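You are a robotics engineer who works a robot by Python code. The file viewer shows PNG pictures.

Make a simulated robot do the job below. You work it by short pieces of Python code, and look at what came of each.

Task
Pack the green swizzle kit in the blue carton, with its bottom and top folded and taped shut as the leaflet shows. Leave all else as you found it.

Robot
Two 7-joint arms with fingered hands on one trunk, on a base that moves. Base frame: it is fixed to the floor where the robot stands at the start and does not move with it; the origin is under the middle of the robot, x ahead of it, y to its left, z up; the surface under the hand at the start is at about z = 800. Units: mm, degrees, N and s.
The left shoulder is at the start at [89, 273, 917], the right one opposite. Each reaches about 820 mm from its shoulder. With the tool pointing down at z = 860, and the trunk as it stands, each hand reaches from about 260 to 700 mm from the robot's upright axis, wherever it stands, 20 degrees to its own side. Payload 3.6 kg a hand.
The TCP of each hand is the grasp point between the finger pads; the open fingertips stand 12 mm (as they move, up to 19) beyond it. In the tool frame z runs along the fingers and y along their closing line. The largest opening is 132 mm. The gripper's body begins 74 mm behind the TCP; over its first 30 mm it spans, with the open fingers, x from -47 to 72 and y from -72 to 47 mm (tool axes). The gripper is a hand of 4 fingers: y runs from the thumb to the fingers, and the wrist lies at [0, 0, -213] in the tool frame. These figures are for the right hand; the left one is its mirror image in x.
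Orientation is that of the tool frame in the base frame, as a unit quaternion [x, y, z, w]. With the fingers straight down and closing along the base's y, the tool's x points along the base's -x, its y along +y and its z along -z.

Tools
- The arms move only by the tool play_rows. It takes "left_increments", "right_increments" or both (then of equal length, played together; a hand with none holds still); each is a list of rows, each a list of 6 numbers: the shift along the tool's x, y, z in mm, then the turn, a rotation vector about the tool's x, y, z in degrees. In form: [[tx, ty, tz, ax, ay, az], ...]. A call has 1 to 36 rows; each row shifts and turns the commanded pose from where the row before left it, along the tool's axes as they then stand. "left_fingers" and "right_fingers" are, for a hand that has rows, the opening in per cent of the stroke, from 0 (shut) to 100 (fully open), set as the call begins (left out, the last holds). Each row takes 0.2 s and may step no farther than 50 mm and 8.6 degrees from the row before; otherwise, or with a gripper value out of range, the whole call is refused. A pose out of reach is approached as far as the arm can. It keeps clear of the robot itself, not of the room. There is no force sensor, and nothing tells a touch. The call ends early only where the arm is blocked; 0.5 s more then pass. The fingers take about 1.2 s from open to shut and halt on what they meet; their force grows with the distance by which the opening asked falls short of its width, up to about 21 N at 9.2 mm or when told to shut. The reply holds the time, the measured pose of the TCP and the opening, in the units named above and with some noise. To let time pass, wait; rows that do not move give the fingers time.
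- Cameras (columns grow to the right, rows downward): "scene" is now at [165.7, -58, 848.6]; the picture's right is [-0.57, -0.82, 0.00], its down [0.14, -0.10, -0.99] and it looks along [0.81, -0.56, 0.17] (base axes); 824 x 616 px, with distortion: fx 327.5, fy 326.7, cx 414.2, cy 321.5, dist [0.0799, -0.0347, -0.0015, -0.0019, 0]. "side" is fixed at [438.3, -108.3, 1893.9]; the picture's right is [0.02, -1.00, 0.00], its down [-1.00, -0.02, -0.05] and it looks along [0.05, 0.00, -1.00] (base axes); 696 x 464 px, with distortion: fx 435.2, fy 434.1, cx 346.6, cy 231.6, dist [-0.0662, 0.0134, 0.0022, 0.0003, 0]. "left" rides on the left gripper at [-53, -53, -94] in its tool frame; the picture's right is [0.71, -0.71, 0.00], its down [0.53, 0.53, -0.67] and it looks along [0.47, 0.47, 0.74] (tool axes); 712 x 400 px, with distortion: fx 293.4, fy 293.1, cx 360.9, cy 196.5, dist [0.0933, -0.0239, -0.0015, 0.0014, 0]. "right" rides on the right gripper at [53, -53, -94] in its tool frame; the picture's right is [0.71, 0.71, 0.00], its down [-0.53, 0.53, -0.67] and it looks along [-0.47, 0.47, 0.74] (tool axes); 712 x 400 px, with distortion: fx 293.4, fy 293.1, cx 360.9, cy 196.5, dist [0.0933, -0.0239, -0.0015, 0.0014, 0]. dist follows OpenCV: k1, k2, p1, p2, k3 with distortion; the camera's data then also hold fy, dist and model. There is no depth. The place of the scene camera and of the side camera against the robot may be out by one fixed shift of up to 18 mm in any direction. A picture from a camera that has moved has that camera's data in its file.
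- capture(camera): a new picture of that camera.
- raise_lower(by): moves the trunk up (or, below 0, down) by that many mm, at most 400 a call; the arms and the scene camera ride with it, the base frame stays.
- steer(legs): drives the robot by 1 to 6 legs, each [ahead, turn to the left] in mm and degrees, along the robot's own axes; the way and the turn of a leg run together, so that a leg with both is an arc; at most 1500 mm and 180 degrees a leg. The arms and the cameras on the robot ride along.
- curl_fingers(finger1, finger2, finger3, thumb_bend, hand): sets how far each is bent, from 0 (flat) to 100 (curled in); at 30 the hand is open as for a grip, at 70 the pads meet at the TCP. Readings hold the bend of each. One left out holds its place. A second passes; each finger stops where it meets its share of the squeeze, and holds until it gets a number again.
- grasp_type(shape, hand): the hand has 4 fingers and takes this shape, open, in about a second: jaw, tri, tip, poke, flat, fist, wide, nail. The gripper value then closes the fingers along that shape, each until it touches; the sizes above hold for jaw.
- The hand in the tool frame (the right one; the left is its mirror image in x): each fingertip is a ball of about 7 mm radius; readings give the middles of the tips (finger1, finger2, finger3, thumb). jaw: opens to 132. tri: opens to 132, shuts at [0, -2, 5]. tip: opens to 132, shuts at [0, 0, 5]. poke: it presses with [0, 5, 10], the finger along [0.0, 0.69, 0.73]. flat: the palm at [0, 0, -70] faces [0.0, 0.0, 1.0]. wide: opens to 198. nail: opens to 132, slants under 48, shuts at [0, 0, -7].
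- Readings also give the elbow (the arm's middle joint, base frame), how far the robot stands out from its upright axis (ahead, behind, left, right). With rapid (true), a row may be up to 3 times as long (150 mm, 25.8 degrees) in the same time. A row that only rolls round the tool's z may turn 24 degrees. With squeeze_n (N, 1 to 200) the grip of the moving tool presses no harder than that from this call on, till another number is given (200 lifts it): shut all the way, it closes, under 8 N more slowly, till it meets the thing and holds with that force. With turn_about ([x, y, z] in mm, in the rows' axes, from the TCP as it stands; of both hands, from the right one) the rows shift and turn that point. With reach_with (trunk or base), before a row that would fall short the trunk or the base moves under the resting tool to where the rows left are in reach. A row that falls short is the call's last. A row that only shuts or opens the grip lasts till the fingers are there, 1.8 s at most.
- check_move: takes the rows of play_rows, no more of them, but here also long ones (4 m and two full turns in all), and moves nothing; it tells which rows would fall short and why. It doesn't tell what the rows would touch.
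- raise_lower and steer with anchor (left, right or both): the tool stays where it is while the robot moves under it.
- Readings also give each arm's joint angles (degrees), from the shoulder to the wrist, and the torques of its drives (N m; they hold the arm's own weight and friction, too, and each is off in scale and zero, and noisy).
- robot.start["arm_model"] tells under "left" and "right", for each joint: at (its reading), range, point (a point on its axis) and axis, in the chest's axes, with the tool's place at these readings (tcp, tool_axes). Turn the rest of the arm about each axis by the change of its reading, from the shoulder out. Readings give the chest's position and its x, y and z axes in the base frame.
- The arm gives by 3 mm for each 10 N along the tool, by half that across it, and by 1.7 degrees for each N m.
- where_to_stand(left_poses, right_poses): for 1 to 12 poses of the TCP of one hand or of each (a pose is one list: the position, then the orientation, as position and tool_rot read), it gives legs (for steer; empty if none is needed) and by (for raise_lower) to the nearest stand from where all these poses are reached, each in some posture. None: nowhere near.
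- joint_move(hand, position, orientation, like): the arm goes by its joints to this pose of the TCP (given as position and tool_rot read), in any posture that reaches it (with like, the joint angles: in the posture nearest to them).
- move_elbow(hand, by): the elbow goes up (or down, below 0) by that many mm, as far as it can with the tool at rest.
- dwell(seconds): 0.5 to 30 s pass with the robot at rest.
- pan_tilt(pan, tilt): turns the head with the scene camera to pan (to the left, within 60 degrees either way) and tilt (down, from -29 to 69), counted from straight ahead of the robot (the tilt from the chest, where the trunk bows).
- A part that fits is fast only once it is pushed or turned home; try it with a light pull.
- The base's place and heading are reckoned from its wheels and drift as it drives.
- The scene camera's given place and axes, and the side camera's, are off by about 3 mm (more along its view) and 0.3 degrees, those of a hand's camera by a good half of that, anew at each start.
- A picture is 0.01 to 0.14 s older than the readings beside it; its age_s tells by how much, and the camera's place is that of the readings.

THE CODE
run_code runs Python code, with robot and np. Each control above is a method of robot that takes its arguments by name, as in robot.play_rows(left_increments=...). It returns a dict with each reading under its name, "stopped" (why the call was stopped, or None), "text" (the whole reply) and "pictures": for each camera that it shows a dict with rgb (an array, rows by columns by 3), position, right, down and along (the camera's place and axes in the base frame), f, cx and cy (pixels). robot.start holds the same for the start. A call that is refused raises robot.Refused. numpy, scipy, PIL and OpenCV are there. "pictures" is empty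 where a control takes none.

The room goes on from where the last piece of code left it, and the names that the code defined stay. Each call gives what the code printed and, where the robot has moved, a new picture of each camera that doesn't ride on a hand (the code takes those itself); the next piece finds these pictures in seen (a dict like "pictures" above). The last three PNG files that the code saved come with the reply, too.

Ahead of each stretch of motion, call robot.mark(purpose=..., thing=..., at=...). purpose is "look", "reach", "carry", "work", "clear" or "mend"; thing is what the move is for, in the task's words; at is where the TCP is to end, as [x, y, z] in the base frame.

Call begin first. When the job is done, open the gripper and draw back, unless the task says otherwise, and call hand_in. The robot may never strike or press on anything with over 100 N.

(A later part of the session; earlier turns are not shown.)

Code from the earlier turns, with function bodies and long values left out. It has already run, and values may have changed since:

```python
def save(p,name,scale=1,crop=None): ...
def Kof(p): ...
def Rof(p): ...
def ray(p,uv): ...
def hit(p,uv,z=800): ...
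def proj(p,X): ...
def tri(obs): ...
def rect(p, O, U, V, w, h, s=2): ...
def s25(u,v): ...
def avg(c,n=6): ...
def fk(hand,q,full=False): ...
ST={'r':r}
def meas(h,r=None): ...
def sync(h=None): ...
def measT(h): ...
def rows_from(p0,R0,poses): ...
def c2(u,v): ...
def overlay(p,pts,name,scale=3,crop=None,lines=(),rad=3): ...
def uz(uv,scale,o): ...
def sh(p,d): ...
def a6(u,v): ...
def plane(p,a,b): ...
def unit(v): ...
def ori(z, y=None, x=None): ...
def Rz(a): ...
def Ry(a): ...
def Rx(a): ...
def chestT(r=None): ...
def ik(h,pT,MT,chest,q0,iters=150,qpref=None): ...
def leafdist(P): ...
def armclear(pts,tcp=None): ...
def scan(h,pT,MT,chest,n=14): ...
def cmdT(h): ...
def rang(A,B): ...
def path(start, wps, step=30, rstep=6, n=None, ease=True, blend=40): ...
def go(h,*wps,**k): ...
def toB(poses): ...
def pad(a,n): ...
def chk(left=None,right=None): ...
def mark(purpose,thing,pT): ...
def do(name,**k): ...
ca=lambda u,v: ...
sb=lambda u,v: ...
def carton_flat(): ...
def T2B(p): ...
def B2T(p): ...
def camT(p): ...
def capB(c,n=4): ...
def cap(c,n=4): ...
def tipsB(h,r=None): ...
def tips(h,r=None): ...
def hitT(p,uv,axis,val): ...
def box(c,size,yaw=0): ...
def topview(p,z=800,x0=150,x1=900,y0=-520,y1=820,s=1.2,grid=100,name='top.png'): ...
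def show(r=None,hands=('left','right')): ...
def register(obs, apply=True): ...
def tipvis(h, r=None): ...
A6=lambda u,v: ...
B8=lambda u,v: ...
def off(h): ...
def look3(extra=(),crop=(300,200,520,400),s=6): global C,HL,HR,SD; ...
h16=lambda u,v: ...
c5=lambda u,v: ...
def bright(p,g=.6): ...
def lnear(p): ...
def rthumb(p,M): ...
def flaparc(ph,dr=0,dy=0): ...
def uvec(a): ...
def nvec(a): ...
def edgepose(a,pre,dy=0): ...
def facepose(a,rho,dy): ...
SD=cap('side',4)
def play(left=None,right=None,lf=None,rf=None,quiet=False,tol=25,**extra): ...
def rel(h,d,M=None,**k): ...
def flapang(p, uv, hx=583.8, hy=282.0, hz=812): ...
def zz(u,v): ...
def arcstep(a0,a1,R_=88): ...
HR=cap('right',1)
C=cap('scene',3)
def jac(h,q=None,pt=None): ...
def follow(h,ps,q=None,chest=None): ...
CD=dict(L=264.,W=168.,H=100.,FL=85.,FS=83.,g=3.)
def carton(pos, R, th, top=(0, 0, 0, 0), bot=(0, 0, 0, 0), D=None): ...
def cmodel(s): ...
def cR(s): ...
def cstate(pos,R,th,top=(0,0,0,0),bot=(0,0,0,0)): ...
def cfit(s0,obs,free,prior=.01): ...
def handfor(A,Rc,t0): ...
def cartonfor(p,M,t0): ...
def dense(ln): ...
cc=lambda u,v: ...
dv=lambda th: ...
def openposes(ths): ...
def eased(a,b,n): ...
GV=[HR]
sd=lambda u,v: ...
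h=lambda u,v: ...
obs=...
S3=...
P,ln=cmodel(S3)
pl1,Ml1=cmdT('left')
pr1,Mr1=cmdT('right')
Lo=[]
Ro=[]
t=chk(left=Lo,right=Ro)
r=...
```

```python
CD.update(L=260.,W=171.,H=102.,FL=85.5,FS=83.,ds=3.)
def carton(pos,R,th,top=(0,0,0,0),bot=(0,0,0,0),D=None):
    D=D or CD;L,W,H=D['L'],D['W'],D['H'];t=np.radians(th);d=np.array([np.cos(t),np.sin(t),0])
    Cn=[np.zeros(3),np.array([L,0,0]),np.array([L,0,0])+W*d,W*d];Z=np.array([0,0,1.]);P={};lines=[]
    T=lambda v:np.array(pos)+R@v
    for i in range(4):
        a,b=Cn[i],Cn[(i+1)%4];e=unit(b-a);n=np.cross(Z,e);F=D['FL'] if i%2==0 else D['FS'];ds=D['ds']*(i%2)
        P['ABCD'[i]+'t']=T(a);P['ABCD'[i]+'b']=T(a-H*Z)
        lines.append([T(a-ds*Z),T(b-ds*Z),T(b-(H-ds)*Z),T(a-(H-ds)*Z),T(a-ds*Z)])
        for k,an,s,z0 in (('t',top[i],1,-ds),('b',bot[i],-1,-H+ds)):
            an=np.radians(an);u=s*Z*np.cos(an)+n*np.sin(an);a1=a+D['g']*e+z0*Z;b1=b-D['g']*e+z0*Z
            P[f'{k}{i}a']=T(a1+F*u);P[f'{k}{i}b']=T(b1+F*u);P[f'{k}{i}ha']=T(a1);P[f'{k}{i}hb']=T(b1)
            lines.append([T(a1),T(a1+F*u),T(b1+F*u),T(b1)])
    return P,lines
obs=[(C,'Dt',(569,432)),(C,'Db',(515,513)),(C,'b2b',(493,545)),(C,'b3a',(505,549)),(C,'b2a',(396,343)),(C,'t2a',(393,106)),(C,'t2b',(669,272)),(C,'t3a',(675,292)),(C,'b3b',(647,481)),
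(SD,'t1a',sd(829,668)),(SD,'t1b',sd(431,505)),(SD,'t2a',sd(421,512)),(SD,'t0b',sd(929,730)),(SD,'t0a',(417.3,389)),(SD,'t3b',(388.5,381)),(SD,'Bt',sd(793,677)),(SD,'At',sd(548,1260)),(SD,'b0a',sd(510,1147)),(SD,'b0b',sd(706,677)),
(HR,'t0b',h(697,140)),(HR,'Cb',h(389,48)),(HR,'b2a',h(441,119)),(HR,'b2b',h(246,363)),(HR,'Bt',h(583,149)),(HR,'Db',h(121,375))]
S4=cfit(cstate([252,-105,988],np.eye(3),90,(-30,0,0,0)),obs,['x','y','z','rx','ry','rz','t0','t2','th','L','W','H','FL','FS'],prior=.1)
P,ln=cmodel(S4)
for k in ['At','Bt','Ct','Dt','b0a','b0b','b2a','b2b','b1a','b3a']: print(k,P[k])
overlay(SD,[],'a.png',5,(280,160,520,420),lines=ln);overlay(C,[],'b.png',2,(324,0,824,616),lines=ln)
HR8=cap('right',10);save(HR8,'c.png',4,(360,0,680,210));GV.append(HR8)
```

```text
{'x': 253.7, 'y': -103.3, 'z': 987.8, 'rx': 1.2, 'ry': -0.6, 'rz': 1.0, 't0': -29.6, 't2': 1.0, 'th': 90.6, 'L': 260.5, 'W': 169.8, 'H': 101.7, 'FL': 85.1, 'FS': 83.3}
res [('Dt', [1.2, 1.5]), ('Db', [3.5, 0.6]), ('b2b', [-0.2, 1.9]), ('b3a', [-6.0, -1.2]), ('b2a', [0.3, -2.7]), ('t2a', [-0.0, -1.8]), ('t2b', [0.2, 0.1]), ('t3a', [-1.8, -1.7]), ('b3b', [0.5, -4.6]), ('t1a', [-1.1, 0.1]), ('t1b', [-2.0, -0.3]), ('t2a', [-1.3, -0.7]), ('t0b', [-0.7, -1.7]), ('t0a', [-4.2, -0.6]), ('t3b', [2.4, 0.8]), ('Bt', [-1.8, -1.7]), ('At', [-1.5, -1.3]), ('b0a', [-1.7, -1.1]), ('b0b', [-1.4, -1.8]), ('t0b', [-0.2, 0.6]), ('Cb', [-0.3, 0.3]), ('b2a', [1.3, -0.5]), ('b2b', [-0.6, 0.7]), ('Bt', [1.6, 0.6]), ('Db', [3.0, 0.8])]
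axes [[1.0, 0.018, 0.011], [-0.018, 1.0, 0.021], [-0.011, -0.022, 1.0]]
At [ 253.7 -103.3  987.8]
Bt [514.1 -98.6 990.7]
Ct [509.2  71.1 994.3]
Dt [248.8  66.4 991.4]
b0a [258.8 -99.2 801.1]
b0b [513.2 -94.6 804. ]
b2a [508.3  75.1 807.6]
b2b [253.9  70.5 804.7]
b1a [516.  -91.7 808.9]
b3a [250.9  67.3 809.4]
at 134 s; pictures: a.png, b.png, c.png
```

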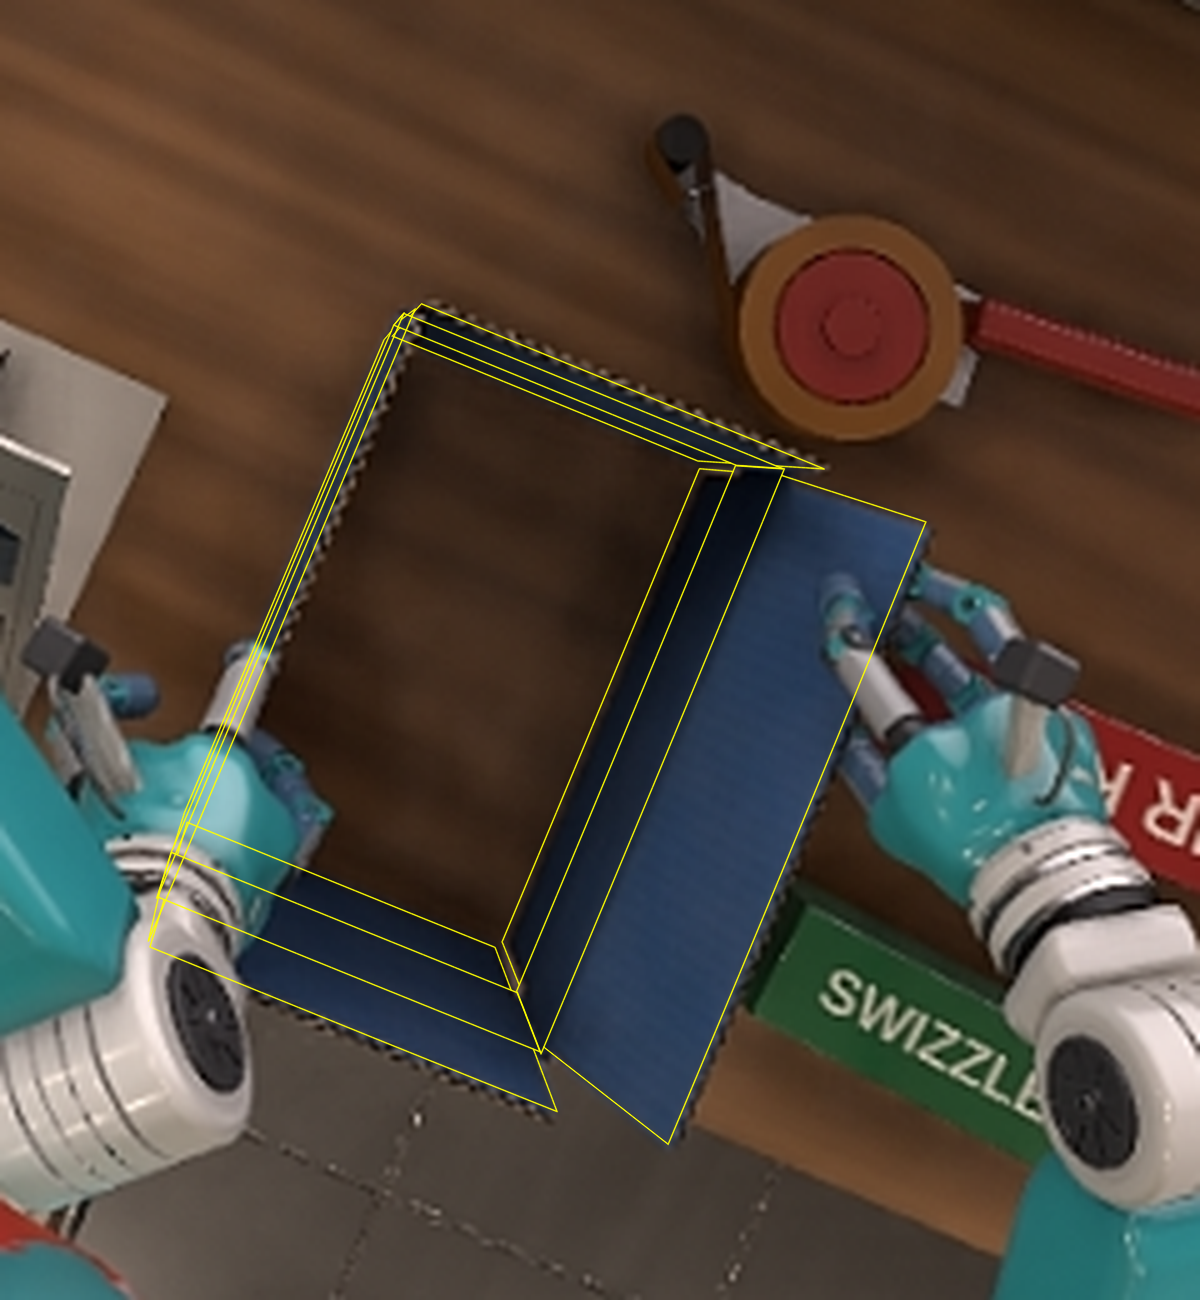

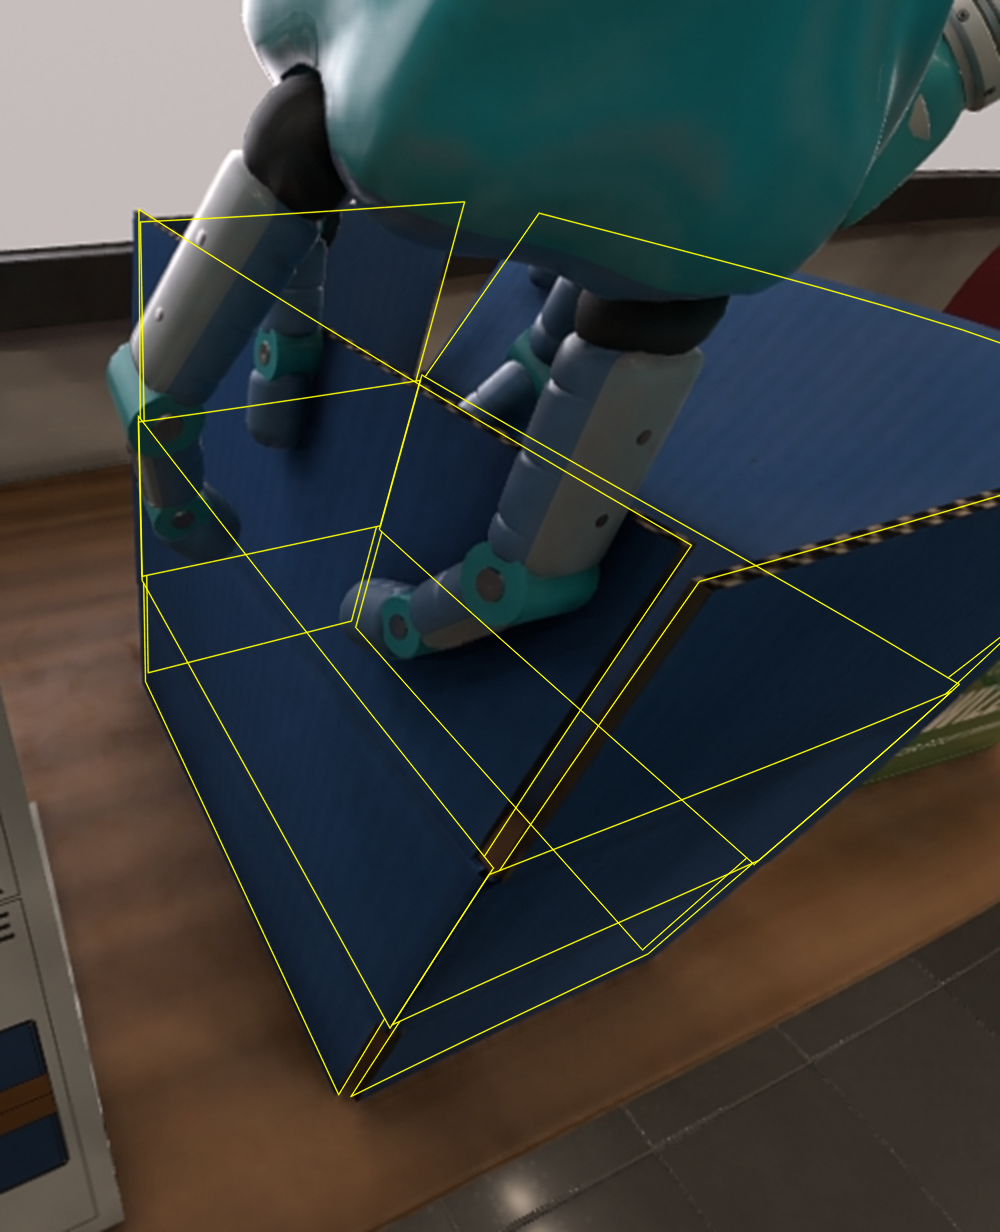

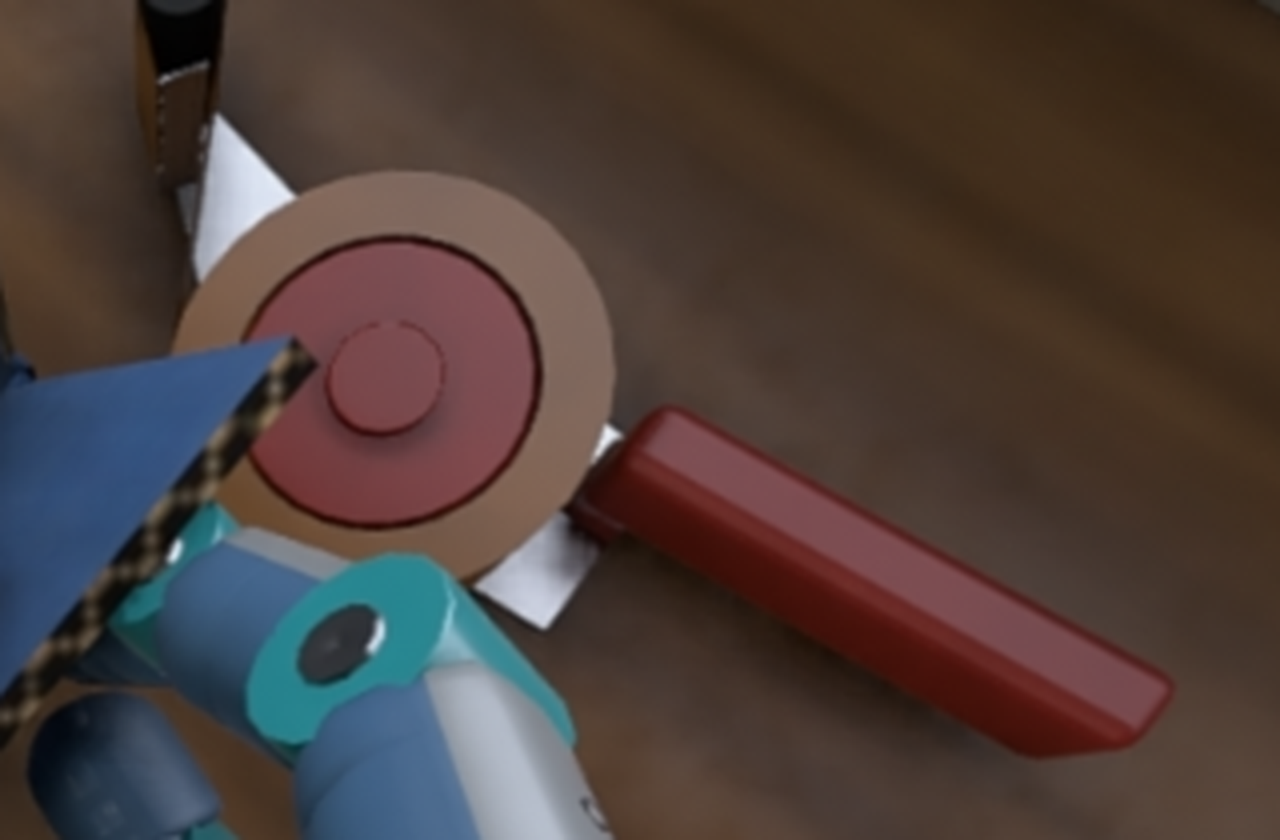

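```python
mark('clear','blue carton flap',cmdT('left')[0]+[0,3,0])
play(left=rel('left',[0,3,0],n=4),lf=55);r=ST['r'];print(r['left_fingertips'],r['right_fingertips'])
look3(crop=(300,0,824,616),s=2);overlay(SD,[],'a.png',5,(280,160,520,420),lines=ln)
```

```text
t 136.5 stopped None []
left T [ 326.2   76.7 1045.9] x [0.0, -1.0, -0.05] y [-0.94, 0.02, -0.35] z [0.35, 0.05, -0.94] w 71.6 jaw [49.0, 49.0, 49.0, 48.0]
   err [ 0.6  1.1 -0.8] [-0.   0.1  0. ] q [107.3, 4.1, -89.0, 102.0, -96.6, 83.2, 129.3] elb [ 386.2  302.9 1350.6] leaf 140 tq [10.33, 5.4, 4.64, -1.55, -0.11, 0.27, 0.02]
chest [  43.5  204.1 1269.6] heading -9.9
[[-42.3, 0.2, 4.8], [0.4, 41.0, 6.5], [41.5, 0.1, 5.0], [-0.3, -42.8, 5.1]] [[11.5, 0.2, 5.8], [-0.2, 13.8, 5.4], [-11.5, -0.1, 6.8], [0.2, -12.4, 6.1]]
at 137 s; pictures: scene, side, b.png, c.png, a.png
```

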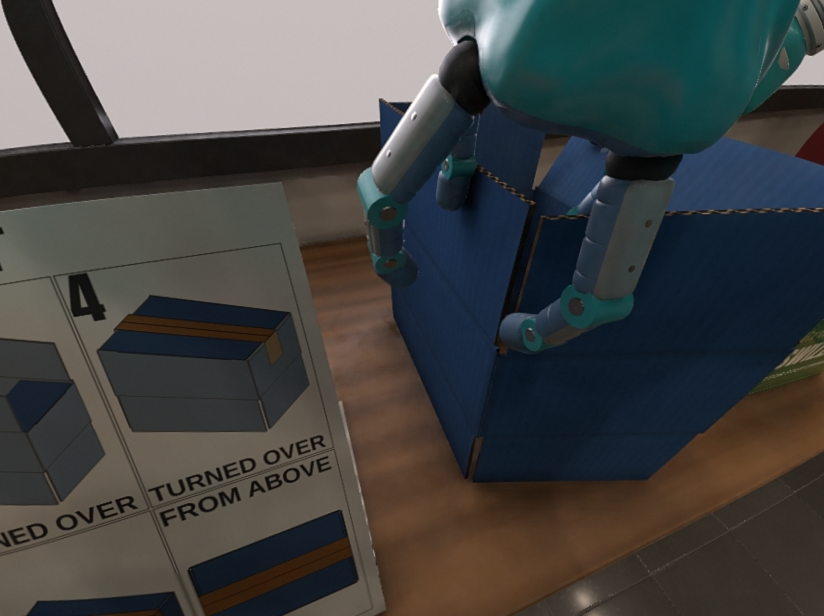

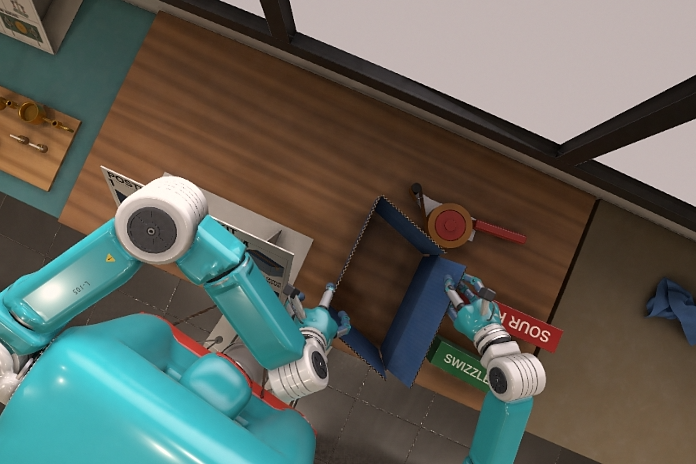

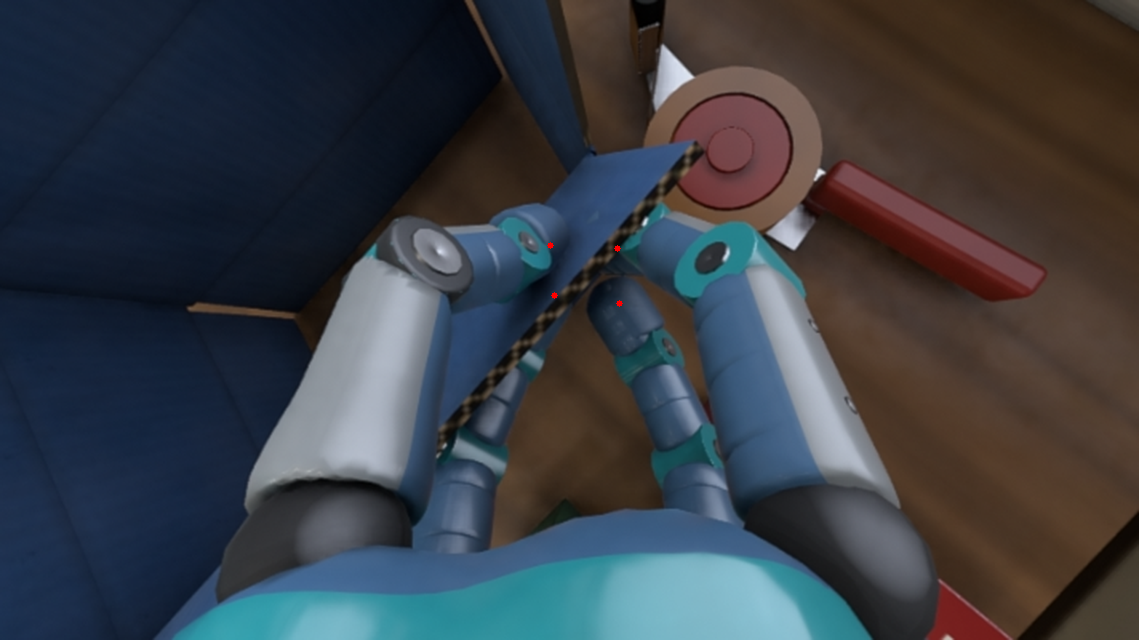

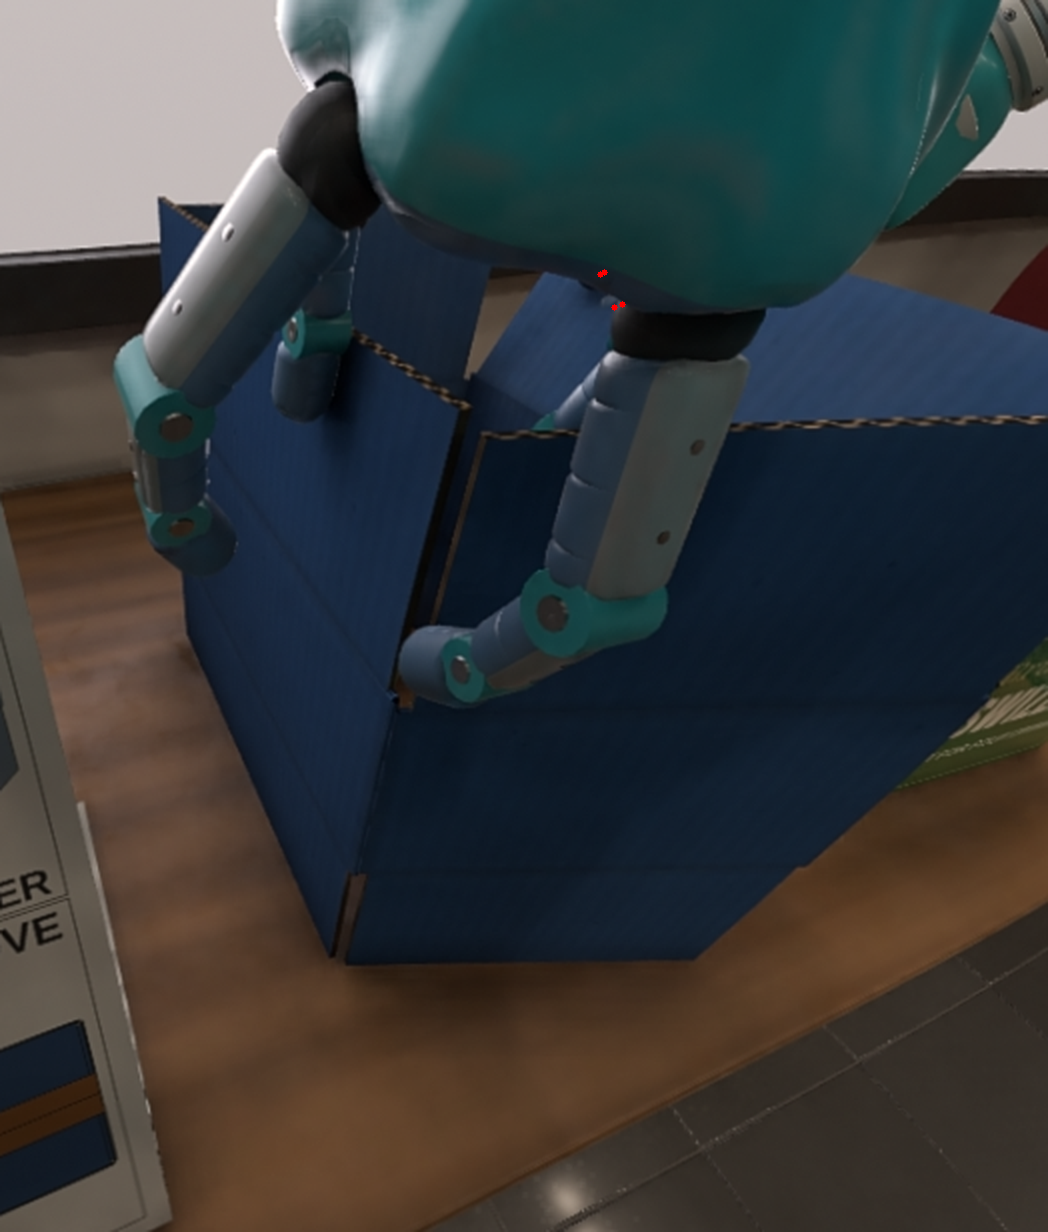

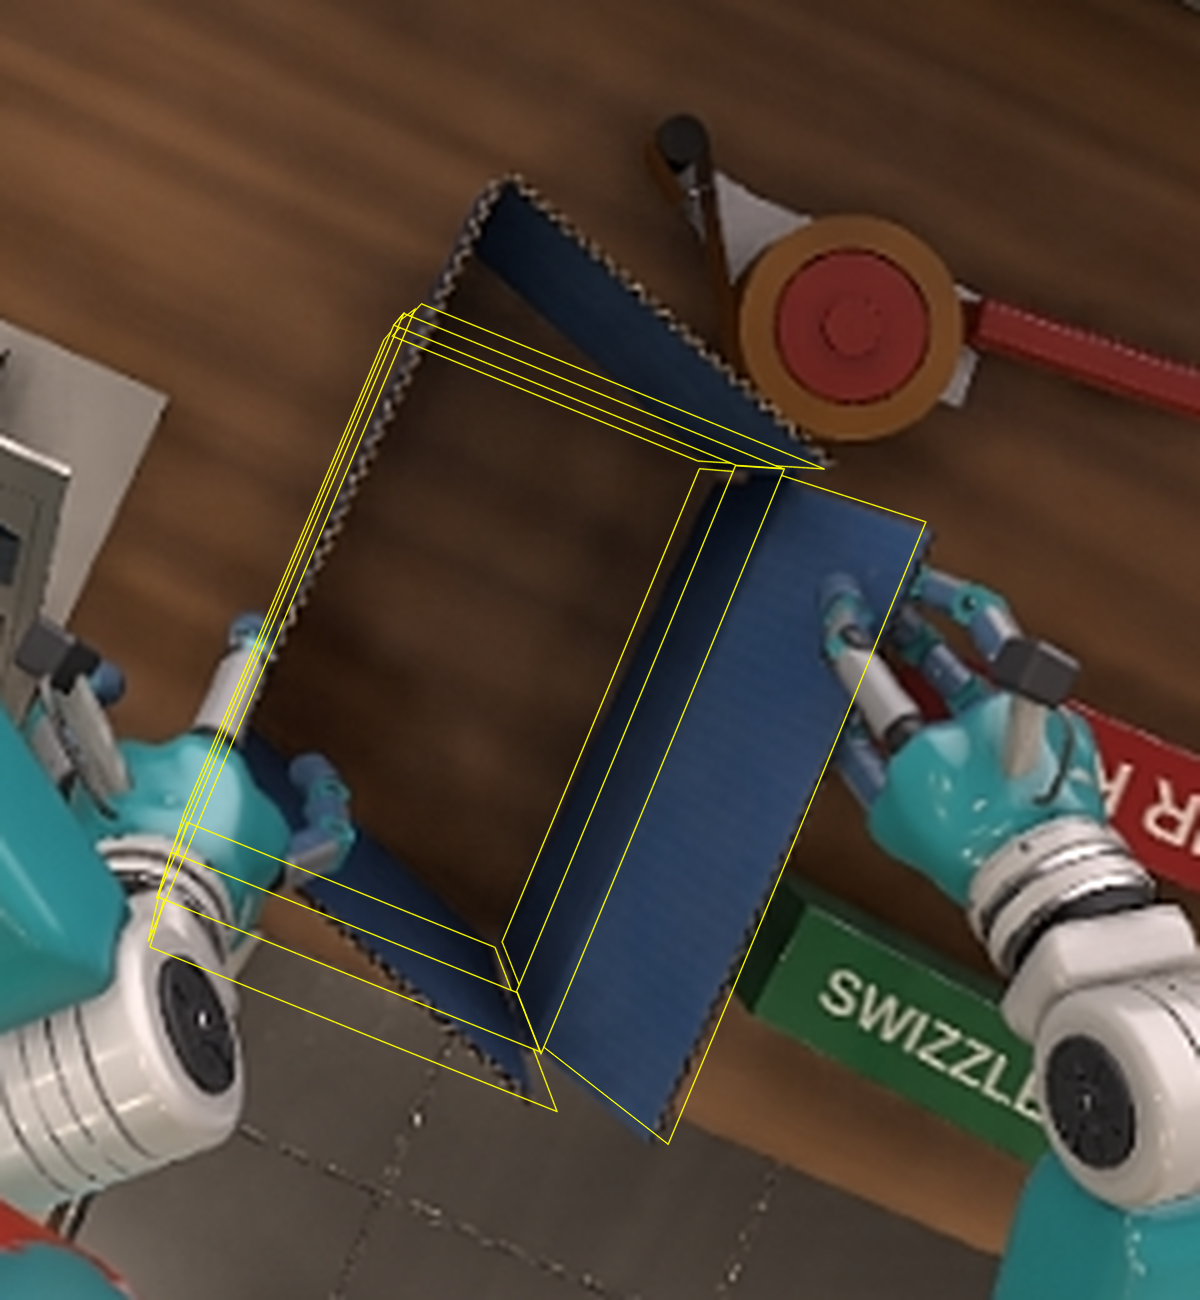

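```python
sd=lambda u,v:(280+(u+.5)/5-.5,160+(v+.5)/5-.5)
cc=lambda u,v:(300+(u+.5)/2-.5,(v+.5)/2-.5)
obs=[(C,'Dt',cc(400,698)),(C,'Db',cc(355,874)),(C,'b2b',cc(333,956)),(C,'b3a',cc(348,963)),(C,'b2a',cc(187,635)),(C,'t2a',cc(163,200)),(C,'t2b',cc(466,406)),(C,'t3a',cc(483,436)),(C,'b3b',cc(697,958)),
(SD,'t1a',sd(829,463)),(SD,'t1b',sd(515,177)),(SD,'t2a',sd(503,183)),(SD,'t0b',sd(932,532)),(SD,'t0a',sd(655,1138)),(SD,'t3b',sd(527,1098)),
(HR,'t0b',h(697,146)),(HR,'b2a',h(502,76)),(HR,'b2b',h(296,315)),(HR,'Bt',h(591,151)),(HR,'Db',h(190,306))]
S5=cfit({**S4,'th':72},obs,['x','y','z','rx','ry','rz','t0','t2','th'],prior=.1)
P,ln=cmodel(S5)
for k in ['At','Bt','Ct','Dt','t2a','t2b','b0a','b0b','b2a','b2b']: print(k,P[k])
print(tips('left'))
```

```text
{'x': 253.8, 'y': -94.2, 'z': 990.2, 'rx': -1.4, 'ry': 0.9, 'rz': -2.5, 't0': -30.7, 't2': 0.1, 'th': 73.1}
res [('Dt', [0.4, -0.4]), ('Db', [1.4, 0.2]), ('b2b', [0.1, 2.1]), ('b3a', [-2.3, -0.6]), ('b2a', [1.6, -1.0]), ('t2a', [0.5, -0.7]), ('t2b', [0.1, 0.5]), ('t3a', [-0.4, -0.6]), ('b3b', [-1.9, -0.0]), ('t1a', [-0.6, 0.1]), ('t1b', [-2.4, -0.8]), ('t2a', [-1.6, -1.9]), ('t0b', [-0.9, -1.5]), ('t0a', [-2.0, -0.1]), ('t3b', [1.2, -0.5]), ('t0b', [0.4, -0.0]), ('b2a', [0.3, 0.7]), ('b2b', [-0.4, -0.1]), ('Bt', [-1.3, 0.8]), ('Db', [0.5, 1.6])]
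axes [[1.0, -0.025, -0.004], [0.025, 1.0, -0.003], [0.004, 0.003, 1.0]]
At [253.8 -94.2 990.2]
Bt [ 514.2 -100.7  989.3]
Ct [567.7  60.5 988.6]
Dt [307.3  67.  989.5]
t2a [ 565.    60.6 1073.7]
t2b [ 310.6   66.9 1074.6]
b0a [256.1 -94.8 803.4]
b0b [ 510.5 -101.1  802.5]
b2a [564.   60.1 801.9]
b2b [309.6  66.4 802.8]
[[ 327.7  119.2 1043.5]
 [ 290.    77.3 1025.5]
 [ 327.9   35.5 1039. ]
 [ 368.1   76.5 1056. ]]
at 137 s; pictures: none, as the robot has not moved
```

```python
pl,Ml=cmdT('left')
mark('mend','blue carton flap',[417,72,1045])
play(left=go('left',(pl+[8,4,0],Ml),(pl+[75,3,0],Ml),(pl+[90,-3,-1],Ml),step=20,blend=6),lf=42,quiet=True)
r=do('curl_fingers',finger3=80,hand='left');show();print(r['left_fingertips'],r['right_fingertips'])
look3(crop=(300,0,824,616),s=2);overlay(SD,[],'b.png',5,(280,160,520,420),lines=ln)
```

```text
t 139.6 stopped None []
left T [ 417.2   73.3 1044.5] x [-0.0, -1.0, -0.05] y [-0.94, 0.02, -0.34] z [0.34, 0.05, -0.94] w 34.1 fingers [53.0, 53.0, 64.0, 53.0]
   err [ 1.5  0.7 -1.2] [-0.1  0.3 -0.2] q [103.9, 9.4, -91.4, 91.7, -97.8, 79.6, 113.6] elb [ 405.8  327.9 1340.6] leaf 103 tq [12.06, 5.79, 4.56, -1.91, -0.16, 0.55, 0.11]
right T [ 473.9 -140.9 1042. ] x [0.87, -0.26, 0.41] y [0.04, -0.8, -0.59] z [0.48, 0.54, -0.69] w 4.5 fingers [66.0, 66.0, 66.0, 68.0]
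   err [ 2.  -0.6 -0.3] [-0.1 -0.1 -0.1] q [21.4, 47.7, -8.9, 108.5, 77.6, -73.4, 117.4] elb [ 105.5 -315.3 1088.4] leaf 346 tq [9.26, 7.85, 5.26, 2.92, 0.09, 0.56, -0.01]
chest [  43.6  204.1 1269.6] heading -9.9
[[-34.6, 0.1, 4.8], [0.0, 34.7, 6.2], [17.3, 0.2, 4.7], [-0.1, -35.0, 5.0]] [[15.3, 0.1, 4.1], [-0.2, 13.8, 5.4], [-13.6, 0.3, 4.2], [0.2, -12.4, 6.1]]
at 140 s; pictures: scene, side, a.png, c.png, b.png
```

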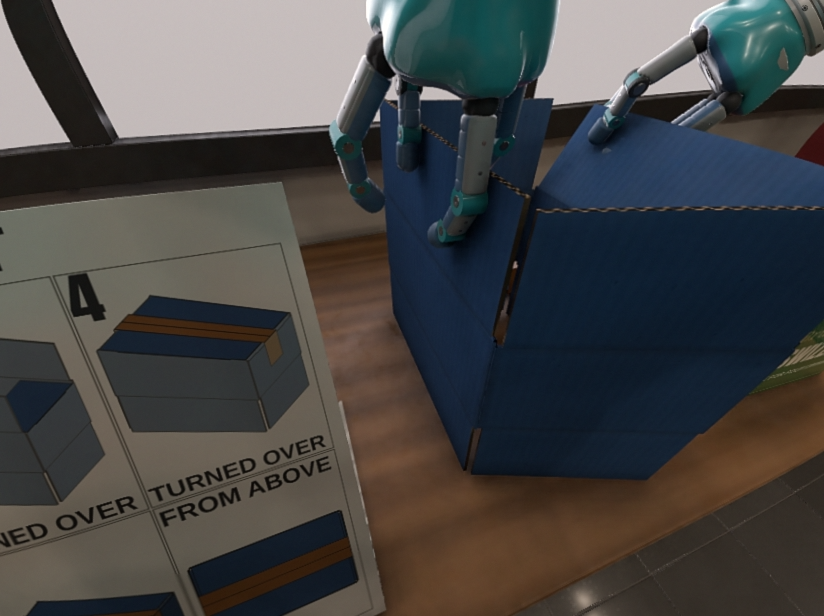

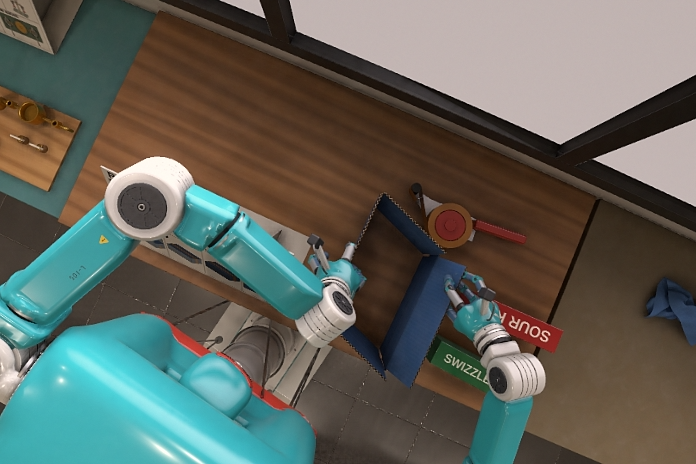

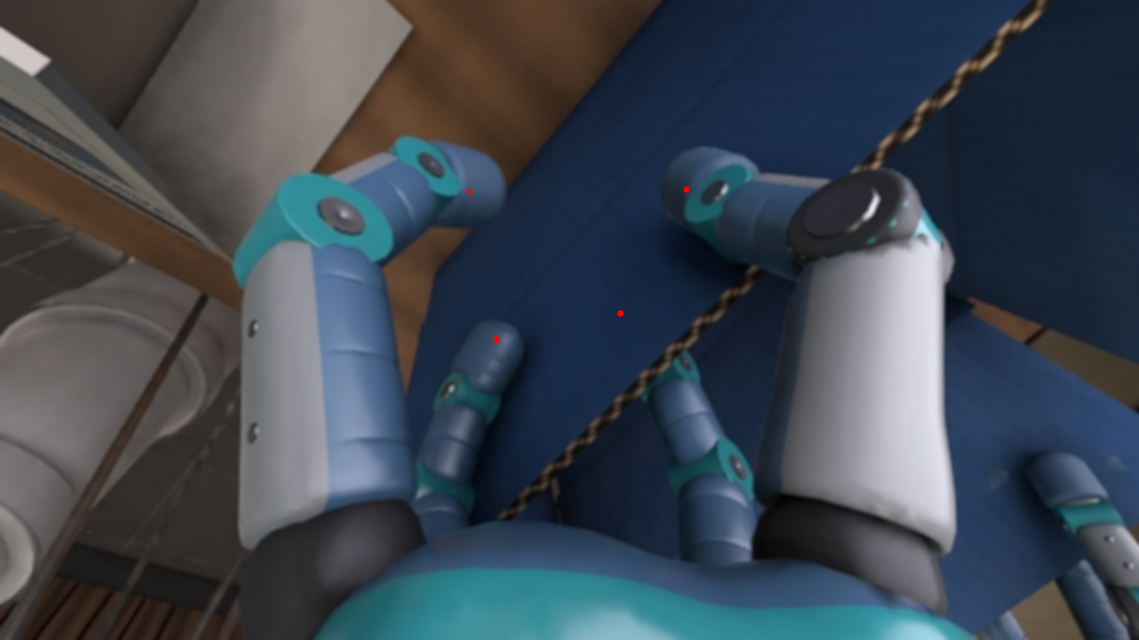

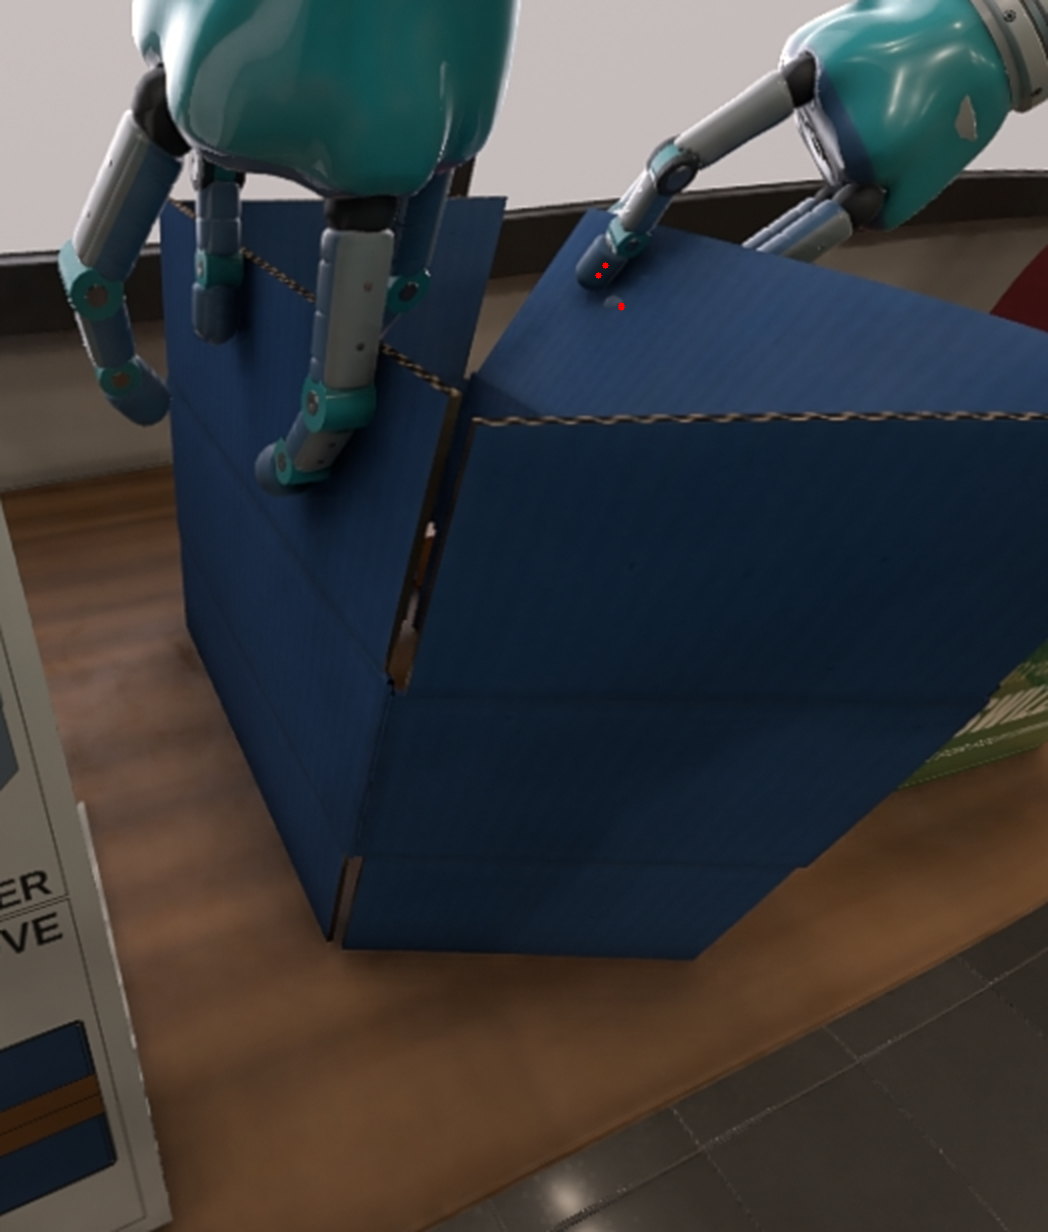

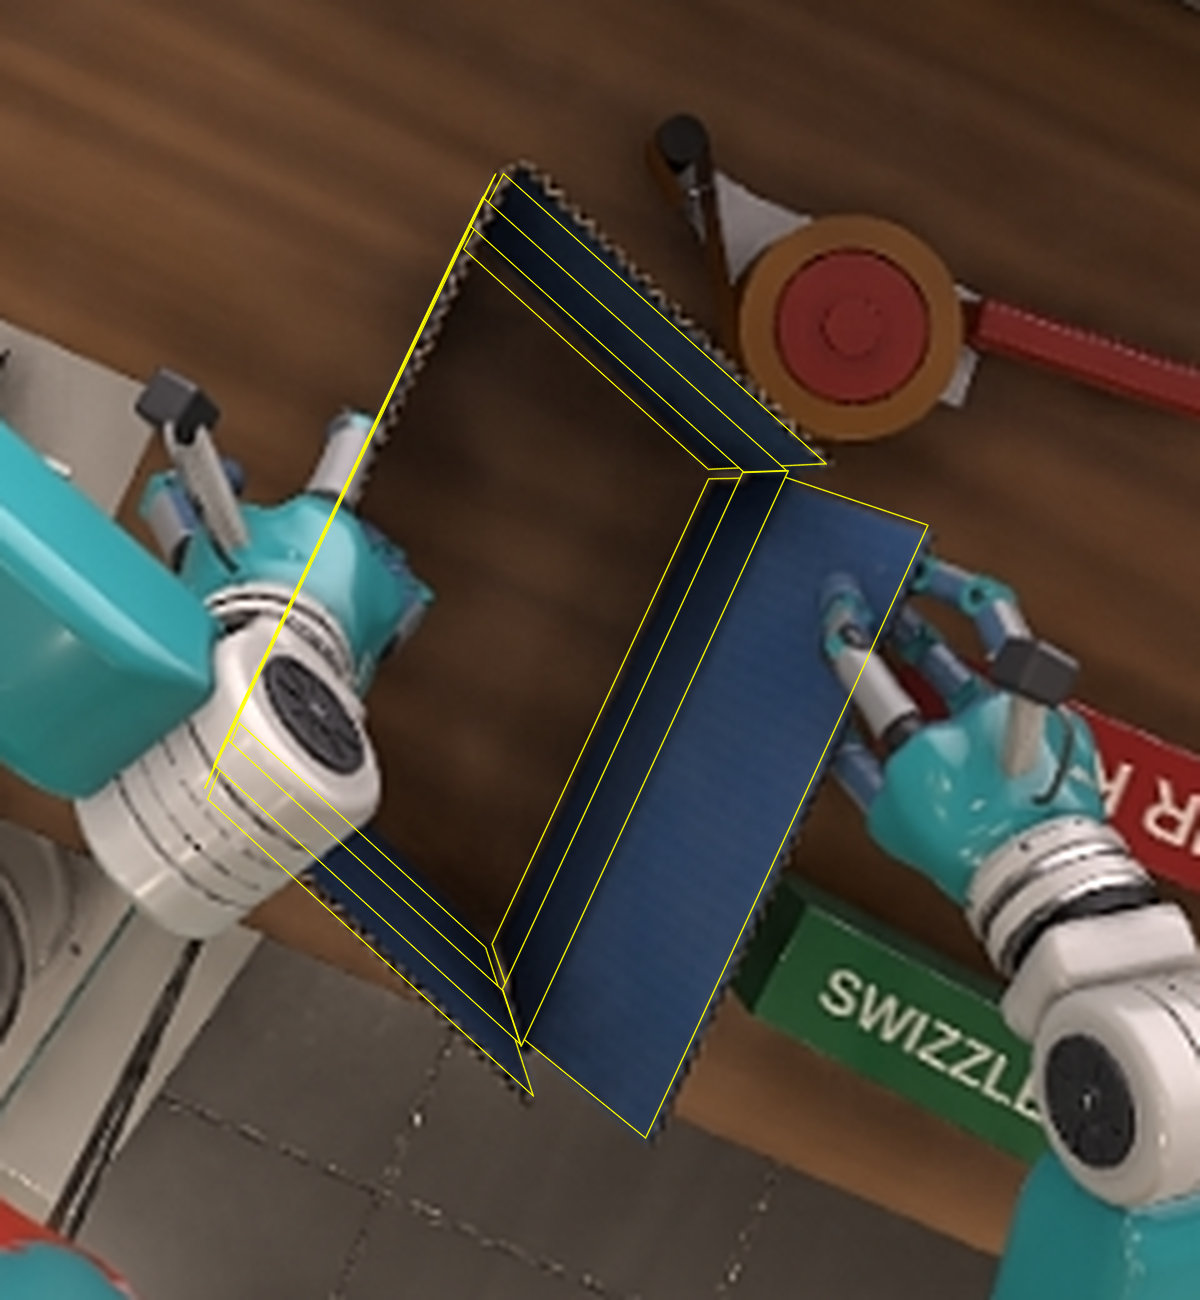

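```python
pl2,Ml2=cmdT('left');pr2,Mr2=cmdT('right');TH2=70.7
def bendposes(us):
    Lo=[];Ro=[]
    for u in us:
        w=np.clip(u/.33,0,1);w=np.sin(w*np.pi/2);th=TH2+(141.5-TH2)*np.clip((u-.06)/.94,0,1)
        a=np.clip((u-.27)/.73,0,1);rel_=dv(th)-dv(TH2);dA=np.array([150*a,-rel_[1],74*w])
        Ro.append((pr2+dA,Mr2));Lo.append((pl2+dA+rel_,Ml2))
    return Lo,Ro
Lo,Ro=bendposes(eased(0,1,18))
print([(p-pr2).round(0).tolist() for p,M in Ro]);print([p.round(0).tolist() for p,M in Lo])
t=chk(left=Lo,right=Ro)
if 'every row is in reach' in t['text']:
    mark('work','blue carton',Ro[-1][0])
    play(left=Lo,right=Ro);r=ST['r'];print(r['left_fingertips'],r['right_fingertips'])
    look3(crop=(300,0,824,616),s=2);overlay(SD,[],'a.png',5,(280,120,520,380))
```

```text
[[0.0, 0.0, 10.0], [0.0, -1.0, 27.0], [0.0, -5.0, 45.0], [0.0, -8.0, 60.0], [0.0, -9.0, 70.0], [10.0, -10.0, 74.0], [23.0, -9.0, 74.0], [35.0, -7.0, 74.0], [47.0, -5.0, 74.0], [60.0, -1.0, 74.0], [72.0, 4.0, 74.0], [84.0, 10.0, 74.0], [97.0, 16.0, 74.0], [109.0, 24.0, 74.0], [122.0, 32.0, 74.0], [134.0, 42.0, 74.0], [144.0, 50.0, 74.0], [150.0, 55.0, 74.0]]
[[416.0, 73.0, 1055.0], [412.0, 73.0, 1073.0], [399.0, 73.0, 1091.0], [386.0, 73.0, 1106.0], [372.0, 73.0, 1116.0], [369.0, 73.0, 1120.0], [368.0, 73.0, 1120.0], [367.0, 73.0, 1120.0], [366.0, 73.0, 1120.0], [365.0, 73.0, 1120.0], [365.0, 73.0, 1120.0], [365.0, 73.0, 1120.0], [366.0, 73.0, 1120.0], [367.0, 73.0, 1120.0], [369.0, 73.0, 1120.0], [372.0, 73.0, 1120.0], [375.0, 73.0, 1120.0], [376.0, 73.0, 1120.0]]
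CHECK every row is in reach
left fingertips at the last pose, as now bent (base frame): [[379.0, -47.0, 1116.0], [335.0, -65.0, 1101.0], [357.0, -94.0, 1114.0], [394.0, -93.0, 1126.0]]
right fingertips at the last pose, as now bent (base frame): [[537.0, -331.0, 1119.0], [524.0, -332.0, 1104.0], [517.0, -314.0, 1107.0], [532.0, -313.0, 1119.0]]
t 143.7 stopped None []
left T [ 377.8   73.7 1118.8] x [0.0, -1.0, -0.05] y [-0.94, 0.01, -0.35] z [0.35, 0.05, -0.94] w 34.1 fingers [53.0, 53.0, 66.0, 53.0]
   err [ 1.4  1.1 -0.9] [0.1 0.1 0.3] q [111.2, 11.6, -83.7, 97.0, -90.3, 86.3, 117.0] elb [ 393.6  330.9 1386.8] leaf 158 tq [11.13, 5.05, 5.56, -1.0, 0.09, -0.02, -0.09]
right T [ 624.   -86.7 1115.7] x [0.87, -0.25, 0.41] y [0.05, -0.8, -0.59] z [0.48, 0.54, -0.69] w 3.3 fingers [66.0, 66.0, 66.0, 68.0]
   err [ 2.1 -1.  -0.6] [-0.2 -0.2  0.3] q [53.0, 35.9, -19.7, 77.3, 74.2, -76.0, 115.7] elb [ 255.9 -253.9 1153.6] leaf 360 tq [15.21, 5.7, 5.0, 3.2, 0.16, 1.06, 0.22]
chest [  43.7  204.  1269.6] heading -9.9
[[-34.6, 0.1, 4.8], [0.0, 34.7, 6.2], [15.2, 0.1, 3.1], [-0.1, -35.0, 5.0]] [[13.2, -0.1, 5.7], [-0.2, 13.8, 5.4], [-13.3, -0.2, 4.2], [0.2, -12.4, 6.1]]
at 144 s; pictures: scene, side, b.png, c.png, a.png
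```

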